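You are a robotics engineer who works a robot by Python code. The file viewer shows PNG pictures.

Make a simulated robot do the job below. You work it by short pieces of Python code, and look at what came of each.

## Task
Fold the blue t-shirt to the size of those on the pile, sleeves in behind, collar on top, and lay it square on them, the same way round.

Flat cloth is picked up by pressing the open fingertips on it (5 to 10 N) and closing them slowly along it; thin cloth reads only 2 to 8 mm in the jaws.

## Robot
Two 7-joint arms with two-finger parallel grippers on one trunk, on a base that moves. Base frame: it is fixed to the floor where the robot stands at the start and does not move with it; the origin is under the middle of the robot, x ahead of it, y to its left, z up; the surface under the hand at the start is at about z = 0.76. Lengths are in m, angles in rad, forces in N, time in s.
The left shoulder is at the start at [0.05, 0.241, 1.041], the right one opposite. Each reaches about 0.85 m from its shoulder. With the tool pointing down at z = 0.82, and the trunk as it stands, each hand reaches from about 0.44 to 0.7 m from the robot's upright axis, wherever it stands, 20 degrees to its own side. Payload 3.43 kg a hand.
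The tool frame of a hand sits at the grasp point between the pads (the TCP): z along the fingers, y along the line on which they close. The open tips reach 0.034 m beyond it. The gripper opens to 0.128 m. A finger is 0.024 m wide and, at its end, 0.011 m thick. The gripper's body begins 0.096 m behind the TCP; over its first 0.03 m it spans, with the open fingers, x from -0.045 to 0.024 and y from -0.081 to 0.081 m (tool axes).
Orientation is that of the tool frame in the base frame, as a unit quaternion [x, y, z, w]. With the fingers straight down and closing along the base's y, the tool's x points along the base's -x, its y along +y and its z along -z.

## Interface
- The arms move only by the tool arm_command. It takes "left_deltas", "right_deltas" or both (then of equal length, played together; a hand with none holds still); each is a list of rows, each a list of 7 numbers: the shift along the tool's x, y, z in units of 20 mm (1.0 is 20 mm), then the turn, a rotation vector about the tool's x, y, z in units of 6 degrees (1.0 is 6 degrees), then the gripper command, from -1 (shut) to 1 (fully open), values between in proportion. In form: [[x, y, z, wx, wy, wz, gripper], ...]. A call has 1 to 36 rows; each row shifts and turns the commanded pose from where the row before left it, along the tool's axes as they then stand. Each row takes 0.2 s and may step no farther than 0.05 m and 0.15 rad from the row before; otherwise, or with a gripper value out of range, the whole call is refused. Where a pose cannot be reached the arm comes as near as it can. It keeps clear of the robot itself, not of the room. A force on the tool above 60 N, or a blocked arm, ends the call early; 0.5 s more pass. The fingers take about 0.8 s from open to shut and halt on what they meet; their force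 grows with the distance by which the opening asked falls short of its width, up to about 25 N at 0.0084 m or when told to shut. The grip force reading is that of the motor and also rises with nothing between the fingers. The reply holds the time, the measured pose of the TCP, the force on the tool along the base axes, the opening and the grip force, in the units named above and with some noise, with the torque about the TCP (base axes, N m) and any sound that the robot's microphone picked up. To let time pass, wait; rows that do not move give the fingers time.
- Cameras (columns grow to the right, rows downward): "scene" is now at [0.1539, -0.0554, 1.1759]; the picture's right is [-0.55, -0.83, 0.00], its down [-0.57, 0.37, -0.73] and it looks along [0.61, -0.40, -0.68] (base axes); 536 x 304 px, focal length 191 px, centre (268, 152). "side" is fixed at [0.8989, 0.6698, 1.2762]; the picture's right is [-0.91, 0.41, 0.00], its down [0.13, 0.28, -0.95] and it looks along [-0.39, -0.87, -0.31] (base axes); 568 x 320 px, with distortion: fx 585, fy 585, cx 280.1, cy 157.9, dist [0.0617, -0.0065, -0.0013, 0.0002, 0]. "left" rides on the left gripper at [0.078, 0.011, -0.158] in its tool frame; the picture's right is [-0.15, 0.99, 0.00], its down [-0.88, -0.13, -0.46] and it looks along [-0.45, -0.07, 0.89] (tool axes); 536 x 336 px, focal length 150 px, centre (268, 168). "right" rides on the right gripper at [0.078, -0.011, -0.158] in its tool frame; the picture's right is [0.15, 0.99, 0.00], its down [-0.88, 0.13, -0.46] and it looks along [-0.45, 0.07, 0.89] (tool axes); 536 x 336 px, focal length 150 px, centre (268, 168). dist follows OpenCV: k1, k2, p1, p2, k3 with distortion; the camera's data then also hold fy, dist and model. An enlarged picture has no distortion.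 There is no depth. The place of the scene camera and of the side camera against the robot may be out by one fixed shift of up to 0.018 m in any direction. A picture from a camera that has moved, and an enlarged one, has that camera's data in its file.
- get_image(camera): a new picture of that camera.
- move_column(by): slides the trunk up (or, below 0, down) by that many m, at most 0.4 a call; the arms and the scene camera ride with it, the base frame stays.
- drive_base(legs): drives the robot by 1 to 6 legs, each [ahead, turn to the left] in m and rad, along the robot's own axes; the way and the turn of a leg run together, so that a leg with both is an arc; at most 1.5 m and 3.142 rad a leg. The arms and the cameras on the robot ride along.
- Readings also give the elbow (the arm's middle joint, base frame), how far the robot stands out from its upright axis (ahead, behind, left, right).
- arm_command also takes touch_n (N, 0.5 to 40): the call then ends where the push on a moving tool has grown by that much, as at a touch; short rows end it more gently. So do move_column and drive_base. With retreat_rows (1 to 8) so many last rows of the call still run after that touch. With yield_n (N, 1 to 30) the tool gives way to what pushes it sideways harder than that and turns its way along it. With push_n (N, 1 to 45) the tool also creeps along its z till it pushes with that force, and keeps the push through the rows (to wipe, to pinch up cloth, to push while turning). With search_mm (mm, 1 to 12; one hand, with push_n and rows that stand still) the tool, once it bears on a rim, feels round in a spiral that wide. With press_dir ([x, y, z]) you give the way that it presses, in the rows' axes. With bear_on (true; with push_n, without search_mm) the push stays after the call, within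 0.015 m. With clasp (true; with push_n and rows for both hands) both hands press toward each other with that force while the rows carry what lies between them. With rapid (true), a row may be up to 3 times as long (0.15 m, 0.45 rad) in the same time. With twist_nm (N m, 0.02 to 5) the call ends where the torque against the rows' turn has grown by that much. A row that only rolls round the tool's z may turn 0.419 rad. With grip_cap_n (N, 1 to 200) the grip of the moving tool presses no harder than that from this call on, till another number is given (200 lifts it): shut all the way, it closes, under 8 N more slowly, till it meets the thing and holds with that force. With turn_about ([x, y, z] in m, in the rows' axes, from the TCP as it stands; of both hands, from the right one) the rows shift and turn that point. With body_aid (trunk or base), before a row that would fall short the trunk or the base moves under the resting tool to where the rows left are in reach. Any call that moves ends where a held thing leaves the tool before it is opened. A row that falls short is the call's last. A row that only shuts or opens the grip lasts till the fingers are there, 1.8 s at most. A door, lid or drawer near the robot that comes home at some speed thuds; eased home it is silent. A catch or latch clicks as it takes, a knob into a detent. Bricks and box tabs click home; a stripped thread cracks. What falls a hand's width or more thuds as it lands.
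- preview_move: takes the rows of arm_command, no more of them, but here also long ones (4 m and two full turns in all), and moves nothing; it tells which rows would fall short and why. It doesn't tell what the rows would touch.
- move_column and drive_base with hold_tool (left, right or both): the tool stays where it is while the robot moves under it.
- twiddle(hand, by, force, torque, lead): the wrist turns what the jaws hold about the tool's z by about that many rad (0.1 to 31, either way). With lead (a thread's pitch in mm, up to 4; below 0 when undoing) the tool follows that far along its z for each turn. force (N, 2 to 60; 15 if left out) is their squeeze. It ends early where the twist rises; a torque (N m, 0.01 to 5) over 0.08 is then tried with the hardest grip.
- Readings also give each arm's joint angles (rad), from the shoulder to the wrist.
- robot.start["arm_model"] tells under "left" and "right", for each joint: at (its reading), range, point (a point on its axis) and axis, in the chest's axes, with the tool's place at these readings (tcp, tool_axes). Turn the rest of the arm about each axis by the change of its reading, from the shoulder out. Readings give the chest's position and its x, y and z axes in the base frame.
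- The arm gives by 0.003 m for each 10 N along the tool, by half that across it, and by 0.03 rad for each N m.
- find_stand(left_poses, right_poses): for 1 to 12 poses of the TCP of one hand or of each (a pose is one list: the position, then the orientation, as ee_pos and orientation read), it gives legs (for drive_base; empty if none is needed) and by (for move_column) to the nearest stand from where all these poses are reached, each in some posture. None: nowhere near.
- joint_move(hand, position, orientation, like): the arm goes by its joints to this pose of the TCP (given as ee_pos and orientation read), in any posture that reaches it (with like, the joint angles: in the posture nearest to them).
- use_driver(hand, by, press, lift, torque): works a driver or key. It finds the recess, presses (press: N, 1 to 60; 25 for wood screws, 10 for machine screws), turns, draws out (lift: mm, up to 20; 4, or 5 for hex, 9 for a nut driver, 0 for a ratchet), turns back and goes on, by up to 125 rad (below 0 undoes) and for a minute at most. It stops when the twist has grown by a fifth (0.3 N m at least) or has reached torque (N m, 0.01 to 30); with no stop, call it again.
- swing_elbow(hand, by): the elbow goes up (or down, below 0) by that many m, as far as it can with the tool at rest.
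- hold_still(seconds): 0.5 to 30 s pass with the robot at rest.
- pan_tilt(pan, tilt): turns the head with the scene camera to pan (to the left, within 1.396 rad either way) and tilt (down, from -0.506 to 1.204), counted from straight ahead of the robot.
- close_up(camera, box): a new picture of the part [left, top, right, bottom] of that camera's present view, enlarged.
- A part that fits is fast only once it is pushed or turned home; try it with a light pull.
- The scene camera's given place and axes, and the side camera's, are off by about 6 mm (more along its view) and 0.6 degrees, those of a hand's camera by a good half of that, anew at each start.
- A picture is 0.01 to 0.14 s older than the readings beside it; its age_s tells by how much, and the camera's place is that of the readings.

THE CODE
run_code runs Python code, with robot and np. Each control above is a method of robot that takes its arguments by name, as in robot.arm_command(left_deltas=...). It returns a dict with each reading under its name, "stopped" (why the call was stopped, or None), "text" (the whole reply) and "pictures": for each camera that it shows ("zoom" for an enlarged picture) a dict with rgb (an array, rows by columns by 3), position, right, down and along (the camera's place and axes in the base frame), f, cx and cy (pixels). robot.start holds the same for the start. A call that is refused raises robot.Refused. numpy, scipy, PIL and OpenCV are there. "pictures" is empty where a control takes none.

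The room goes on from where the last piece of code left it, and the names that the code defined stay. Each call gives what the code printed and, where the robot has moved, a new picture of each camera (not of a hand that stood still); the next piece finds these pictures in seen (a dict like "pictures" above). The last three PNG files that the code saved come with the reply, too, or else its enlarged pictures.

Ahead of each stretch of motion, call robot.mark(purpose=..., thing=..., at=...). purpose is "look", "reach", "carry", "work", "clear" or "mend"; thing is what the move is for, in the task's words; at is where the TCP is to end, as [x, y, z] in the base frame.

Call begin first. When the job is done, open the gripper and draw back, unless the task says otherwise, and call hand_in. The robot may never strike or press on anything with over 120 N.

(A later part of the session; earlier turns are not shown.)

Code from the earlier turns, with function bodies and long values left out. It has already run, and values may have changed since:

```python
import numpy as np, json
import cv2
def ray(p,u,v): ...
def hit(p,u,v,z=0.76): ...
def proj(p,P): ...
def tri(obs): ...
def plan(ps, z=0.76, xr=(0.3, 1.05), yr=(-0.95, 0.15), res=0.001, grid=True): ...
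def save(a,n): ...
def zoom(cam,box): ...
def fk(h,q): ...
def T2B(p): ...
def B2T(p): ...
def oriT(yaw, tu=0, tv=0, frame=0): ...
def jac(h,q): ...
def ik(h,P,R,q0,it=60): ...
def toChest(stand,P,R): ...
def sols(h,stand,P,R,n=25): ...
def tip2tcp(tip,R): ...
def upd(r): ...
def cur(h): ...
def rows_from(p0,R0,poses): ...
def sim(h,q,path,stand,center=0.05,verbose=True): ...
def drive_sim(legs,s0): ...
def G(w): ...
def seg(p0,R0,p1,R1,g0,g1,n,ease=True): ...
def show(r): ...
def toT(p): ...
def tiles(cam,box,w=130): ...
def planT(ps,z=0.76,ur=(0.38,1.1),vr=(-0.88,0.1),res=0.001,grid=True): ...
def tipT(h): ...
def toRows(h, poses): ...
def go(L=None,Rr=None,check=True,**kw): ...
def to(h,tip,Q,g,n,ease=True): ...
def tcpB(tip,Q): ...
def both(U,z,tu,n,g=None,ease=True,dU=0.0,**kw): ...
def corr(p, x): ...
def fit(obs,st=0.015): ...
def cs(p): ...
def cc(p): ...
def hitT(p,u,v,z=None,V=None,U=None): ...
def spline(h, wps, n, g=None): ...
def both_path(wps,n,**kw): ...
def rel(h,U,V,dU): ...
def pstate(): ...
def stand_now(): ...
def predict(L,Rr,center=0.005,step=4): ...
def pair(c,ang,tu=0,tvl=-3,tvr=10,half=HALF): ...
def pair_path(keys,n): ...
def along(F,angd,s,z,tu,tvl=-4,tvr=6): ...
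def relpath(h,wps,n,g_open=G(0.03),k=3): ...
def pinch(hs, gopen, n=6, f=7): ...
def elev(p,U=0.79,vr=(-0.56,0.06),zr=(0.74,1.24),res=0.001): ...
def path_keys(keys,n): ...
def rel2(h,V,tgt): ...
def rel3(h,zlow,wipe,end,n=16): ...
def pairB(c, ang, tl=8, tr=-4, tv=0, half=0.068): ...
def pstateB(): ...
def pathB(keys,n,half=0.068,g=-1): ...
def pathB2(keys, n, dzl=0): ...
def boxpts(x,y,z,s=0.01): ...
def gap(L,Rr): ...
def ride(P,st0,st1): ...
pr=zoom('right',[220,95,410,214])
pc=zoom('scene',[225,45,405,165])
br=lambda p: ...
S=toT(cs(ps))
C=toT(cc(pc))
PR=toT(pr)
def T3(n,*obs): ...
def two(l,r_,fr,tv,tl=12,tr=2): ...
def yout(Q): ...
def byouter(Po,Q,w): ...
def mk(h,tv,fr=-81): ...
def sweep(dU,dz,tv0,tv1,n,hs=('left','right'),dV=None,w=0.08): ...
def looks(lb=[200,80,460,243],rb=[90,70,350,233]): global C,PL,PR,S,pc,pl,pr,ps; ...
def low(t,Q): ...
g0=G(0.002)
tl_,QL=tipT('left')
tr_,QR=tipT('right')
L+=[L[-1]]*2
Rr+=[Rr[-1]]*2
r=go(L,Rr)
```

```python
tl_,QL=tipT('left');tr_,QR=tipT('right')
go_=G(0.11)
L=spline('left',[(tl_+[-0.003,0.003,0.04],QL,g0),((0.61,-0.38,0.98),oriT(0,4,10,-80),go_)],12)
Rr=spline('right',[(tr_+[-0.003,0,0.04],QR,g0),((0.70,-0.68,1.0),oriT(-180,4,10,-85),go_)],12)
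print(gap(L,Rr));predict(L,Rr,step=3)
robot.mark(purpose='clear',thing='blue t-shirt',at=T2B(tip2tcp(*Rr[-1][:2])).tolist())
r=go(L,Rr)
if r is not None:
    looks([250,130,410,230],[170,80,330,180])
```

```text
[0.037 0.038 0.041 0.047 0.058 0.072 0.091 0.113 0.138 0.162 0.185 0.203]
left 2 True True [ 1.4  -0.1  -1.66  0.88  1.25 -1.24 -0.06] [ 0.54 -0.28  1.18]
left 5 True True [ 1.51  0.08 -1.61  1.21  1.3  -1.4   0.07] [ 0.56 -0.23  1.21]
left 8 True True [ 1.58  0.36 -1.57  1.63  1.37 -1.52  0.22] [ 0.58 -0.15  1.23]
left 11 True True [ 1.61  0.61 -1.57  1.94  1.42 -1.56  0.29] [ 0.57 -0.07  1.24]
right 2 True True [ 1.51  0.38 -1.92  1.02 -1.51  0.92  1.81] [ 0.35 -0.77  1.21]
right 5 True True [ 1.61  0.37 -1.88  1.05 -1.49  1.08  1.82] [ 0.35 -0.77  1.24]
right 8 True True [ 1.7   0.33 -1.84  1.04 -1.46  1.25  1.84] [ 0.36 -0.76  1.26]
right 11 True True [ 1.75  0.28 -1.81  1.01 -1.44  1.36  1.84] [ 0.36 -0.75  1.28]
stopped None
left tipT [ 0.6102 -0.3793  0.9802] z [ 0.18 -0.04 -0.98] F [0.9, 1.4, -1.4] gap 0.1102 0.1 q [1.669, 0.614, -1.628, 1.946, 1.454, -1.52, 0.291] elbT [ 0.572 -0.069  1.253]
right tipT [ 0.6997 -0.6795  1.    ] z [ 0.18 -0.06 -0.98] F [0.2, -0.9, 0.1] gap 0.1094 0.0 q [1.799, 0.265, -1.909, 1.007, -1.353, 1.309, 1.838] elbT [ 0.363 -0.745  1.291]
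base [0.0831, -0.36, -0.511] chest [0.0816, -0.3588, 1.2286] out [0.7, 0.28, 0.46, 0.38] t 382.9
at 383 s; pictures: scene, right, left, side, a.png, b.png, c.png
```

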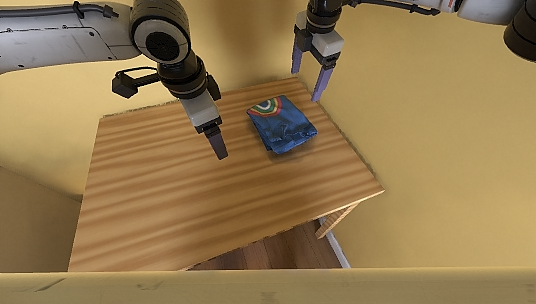

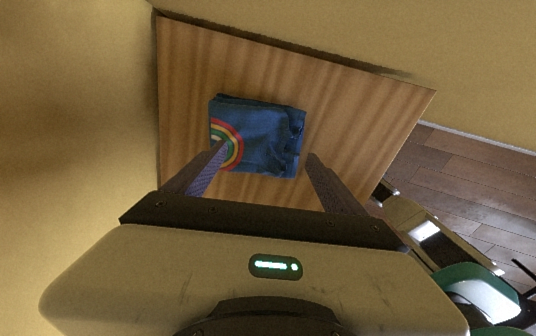

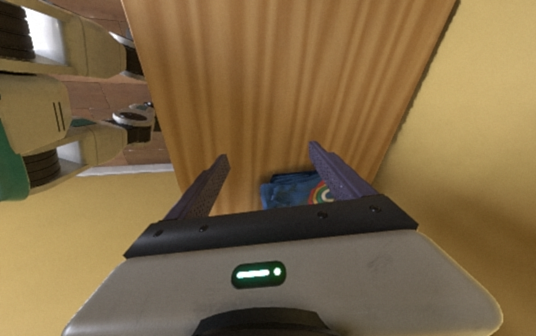

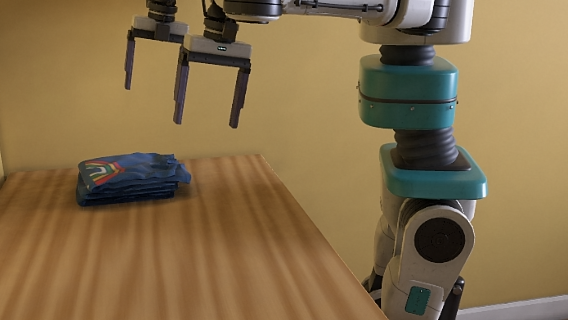

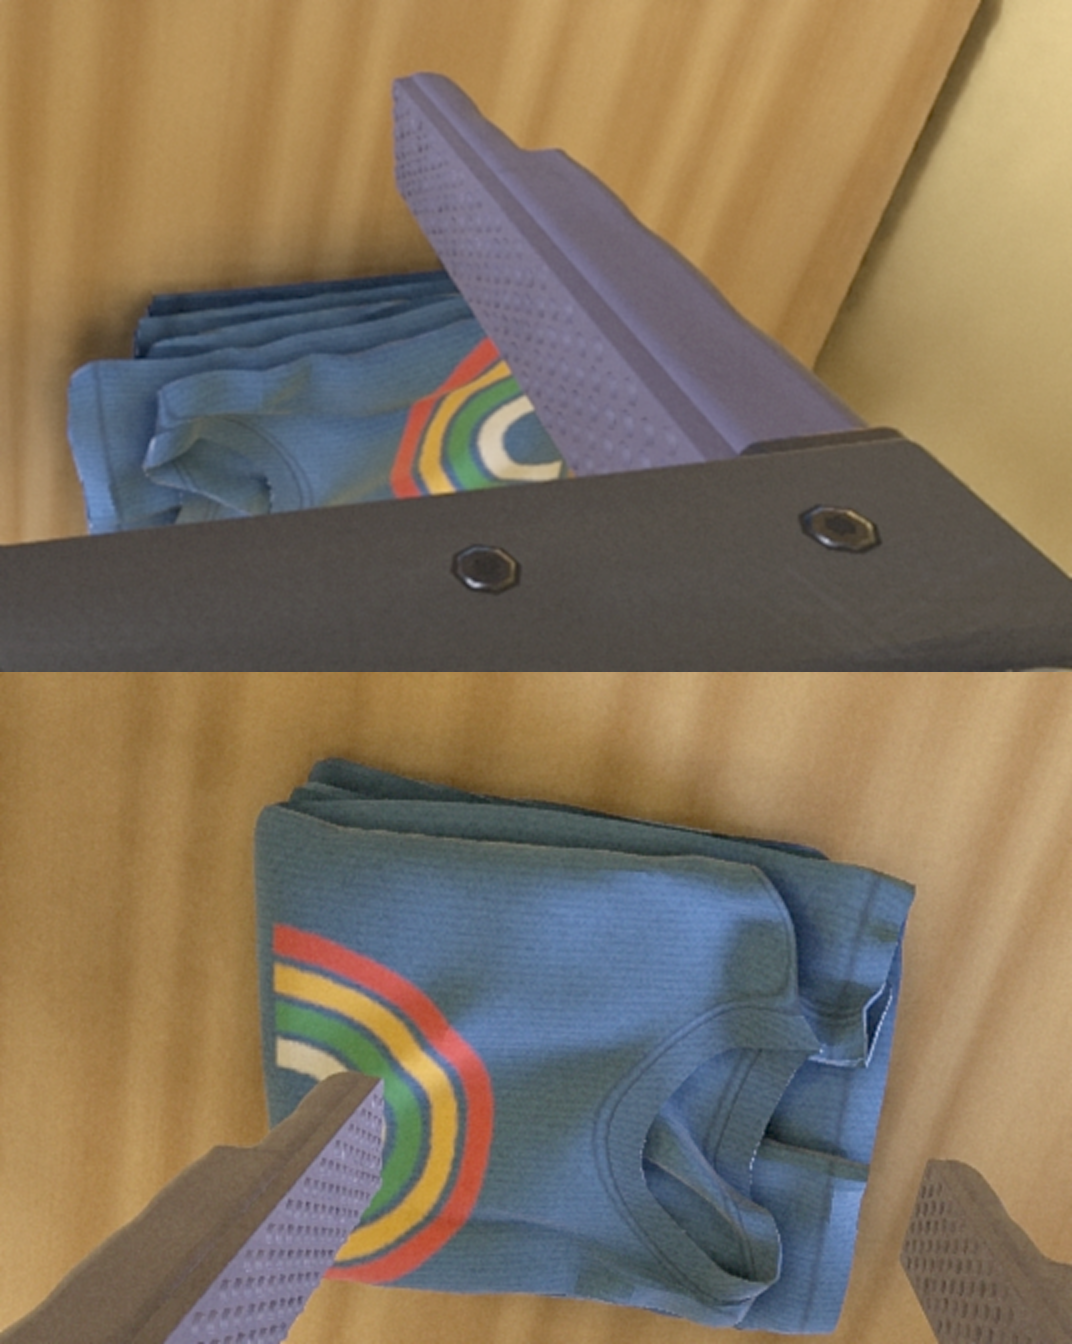

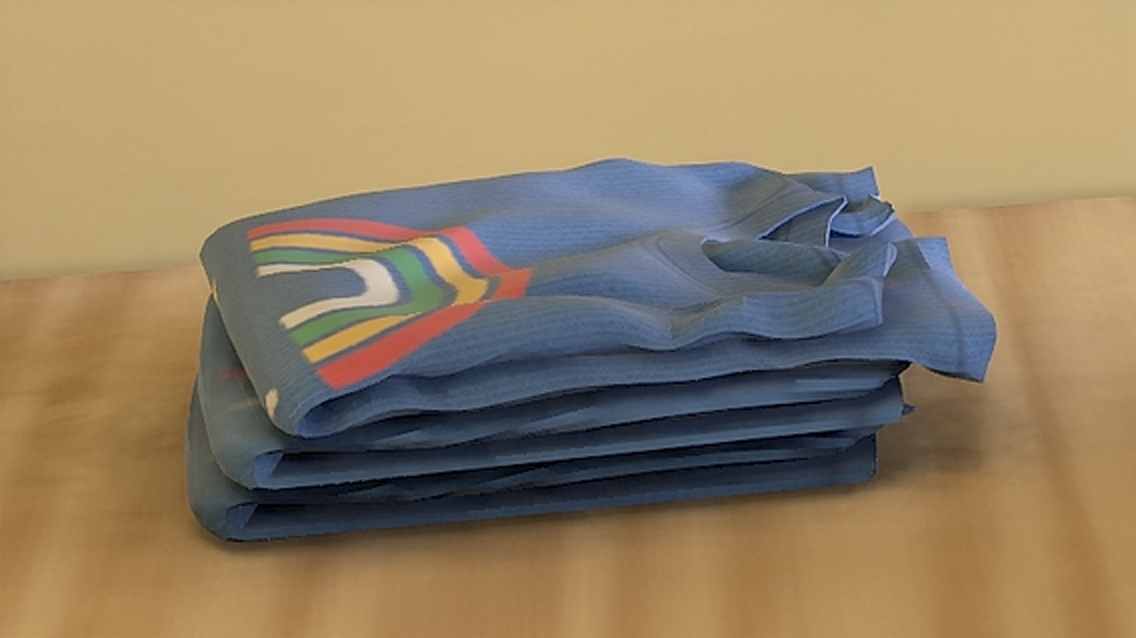

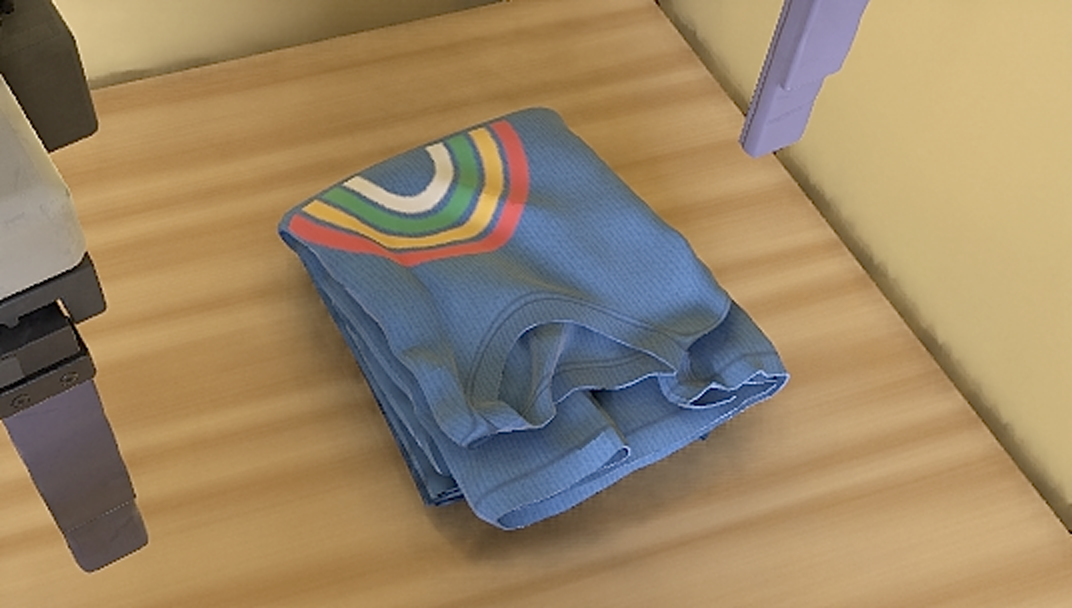

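```python
o=672
hl=T3('hem left corner',(S,990,372),(PR,838,1333-o),(C,503,531))
hr=T3('hem right corner',(S,872,167),(PR,915,886-o),(C,789,376))
fl=T3('fold left corner',(S,285,428),(C,280,224))
frr=T3('fold right corner',(S,201,252),(PR,262,812-o),(C,548,109))
nr=T3('neck tip R',(S,845,198),(PR,818,1048-o),(C,678,374))
nl=T3('neck tip L',(S,895,246),(PR,772,1282-o),(C,520,412))
v=T3('collar front V',(S,700,243),(PR,642,1160-o),(C,545,322))
print('length L',np.linalg.norm((fl-hl)[:2]),'R',np.linalg.norm((frr-hr)[:2]),'w fold',np.linalg.norm((fl-frr)[:2]),'w hem',np.linalg.norm((hl-hr)[:2]))
cen=(hl+hr+fl+frr)/4
print('centre',cen,'axis',np.degrees(np.arctan2(*((fl+frr-hl-hr)[[1,0]]))))
col=(nr+nl+v)/3;print('collar',col,np.degrees(np.arctan2(*((cen-col)[[1,0]]))))
pile=np.array([(0.660,-0.552),(0.874,-0.539),(0.889,-0.723),(0.683,-0.745),(0.653,-0.704),(0.643,-0.600)])
ims=[]
for p in(pr,cc(pc)):
    a=planT([p],z=0.810,ur=(0.58,0.94),vr=(-0.82,-0.46),res=0.0005).copy()
    cv2.polylines(a,[np.int32([((-0.46-V)/0.0005,(0.94-U)/0.0005) for U,V in pile])],True,(255,255,255),1);ims.append(a)
save(np.hstack(ims),'a.png')
```

```text
hem left corner [ 0.6235 -0.566   0.7902] [0.0033 0.0031 0.0022]
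hem right corner [ 0.6507 -0.7424  0.8109] [0.0024 0.0026 0.0035]
fold left corner [ 0.857  -0.5236  0.8064] [0.0009 0.0009]
fold right corner [ 0.8931 -0.7084  0.8104] [0.0014 0.0017 0.0023]
neck tip R [ 0.6658 -0.6825  0.8186] [0.0018 0.002  0.0016]
neck tip L [ 0.6574 -0.5918  0.8297] [0.0028 0.0019 0.003 ]
collar front V [ 0.7188 -0.6271  0.8247] [0.0005 0.0019 0.0022]
length L 0.23728832879713094 R 0.2447613640464491 w fold 0.18829111217902042 w hem 0.1784720631055958
centre [ 0.75608403 -0.63513707  0.80445416] axis 9.123133686667929
collar [ 0.68070525 -0.63378955  0.8243271 ] -1.024147880404603
at 383 s; pictures: a.png
```

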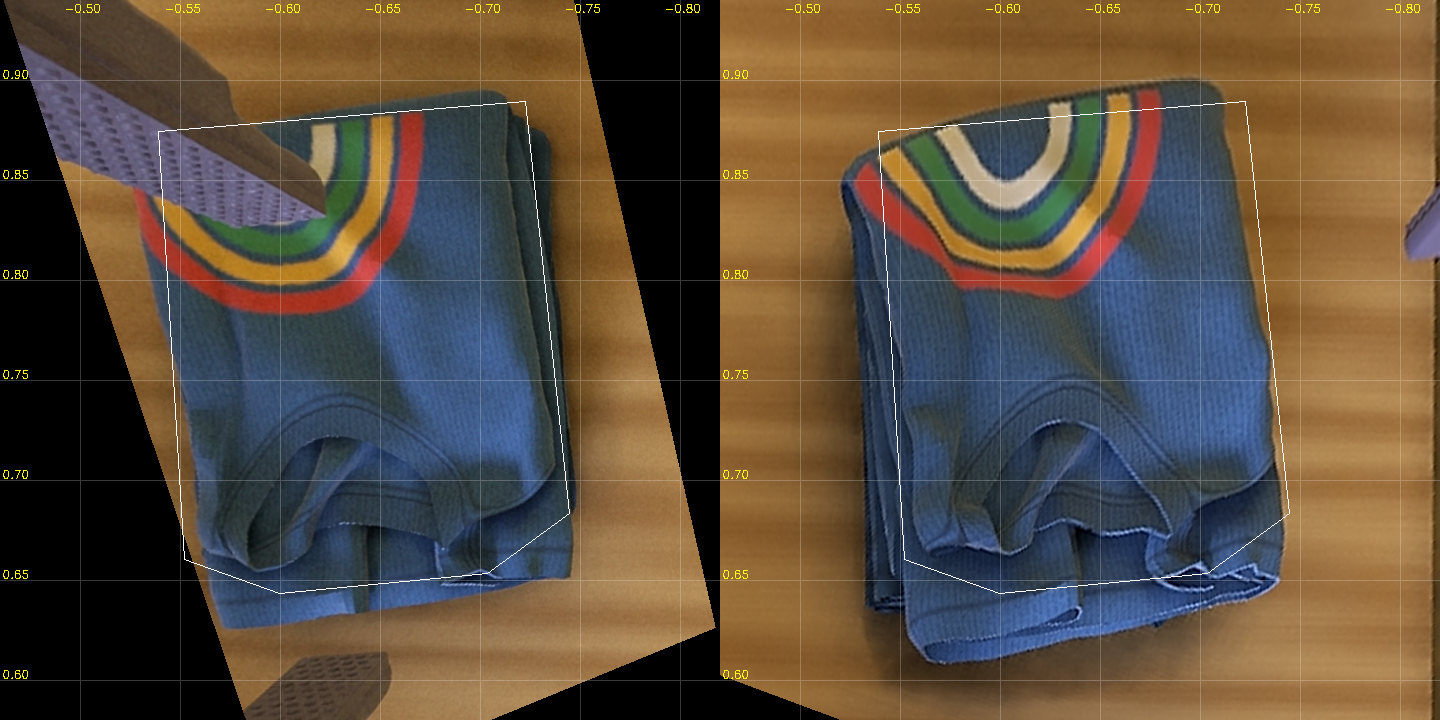

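```python
before=zoom('side',[55,130,205,220])['rgb'].astype(float)
r=upd(robot.hold_still(seconds=3))
after=zoom('side',[55,130,205,220])['rgb']
d=np.abs(cv2.GaussianBlur(after.astype(float)-before,(0,0),2)).max(2);print('largest change',d.max().round(1),'pixels over 15:',int((d>15).sum()))
save(cv2.resize(after,None,fx=2,fy=2,interpolation=cv2.INTER_CUBIC),'a.png')
```

```text
largest change 2.0 pixels over 15: 0
at 386 s; pictures: scene, side, a.png
```

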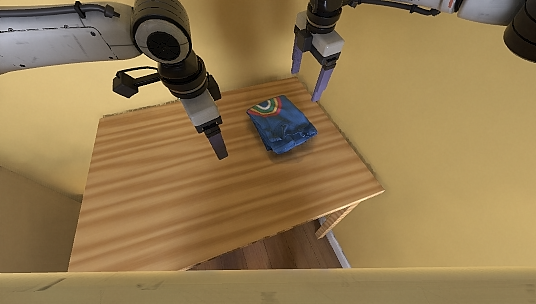

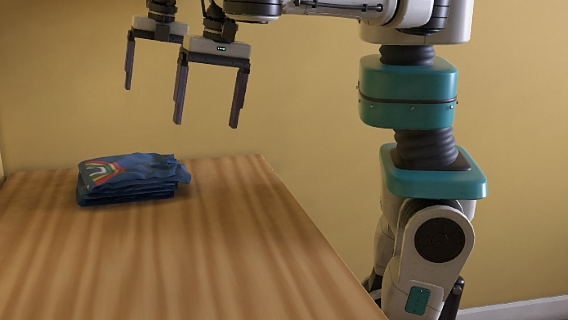

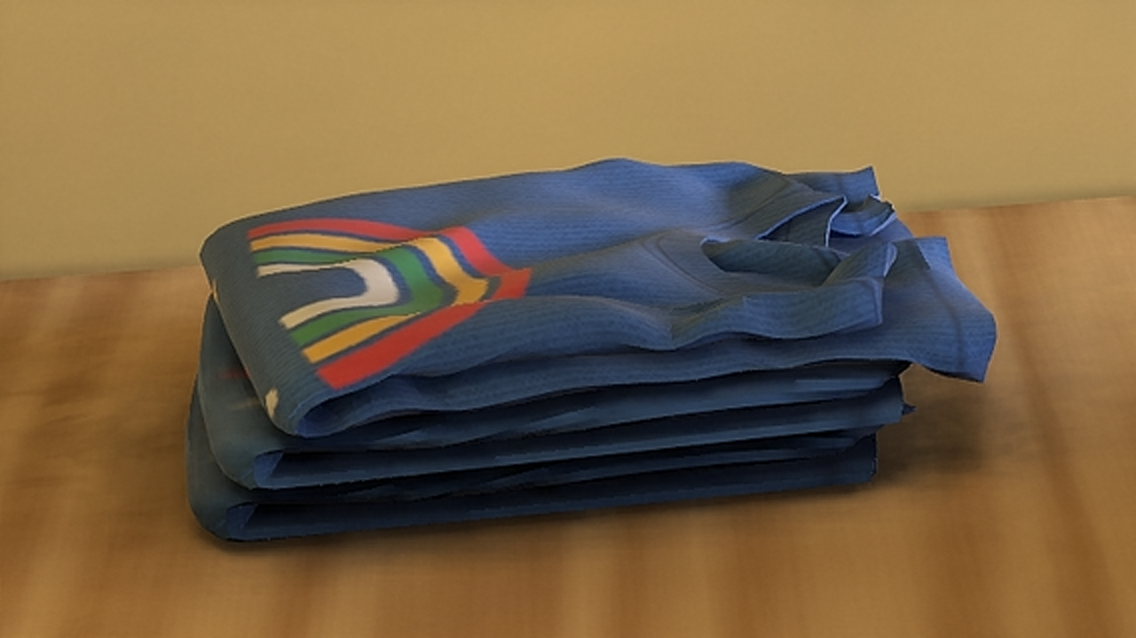

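Request:
hand_in()

```text
Handed in.
```

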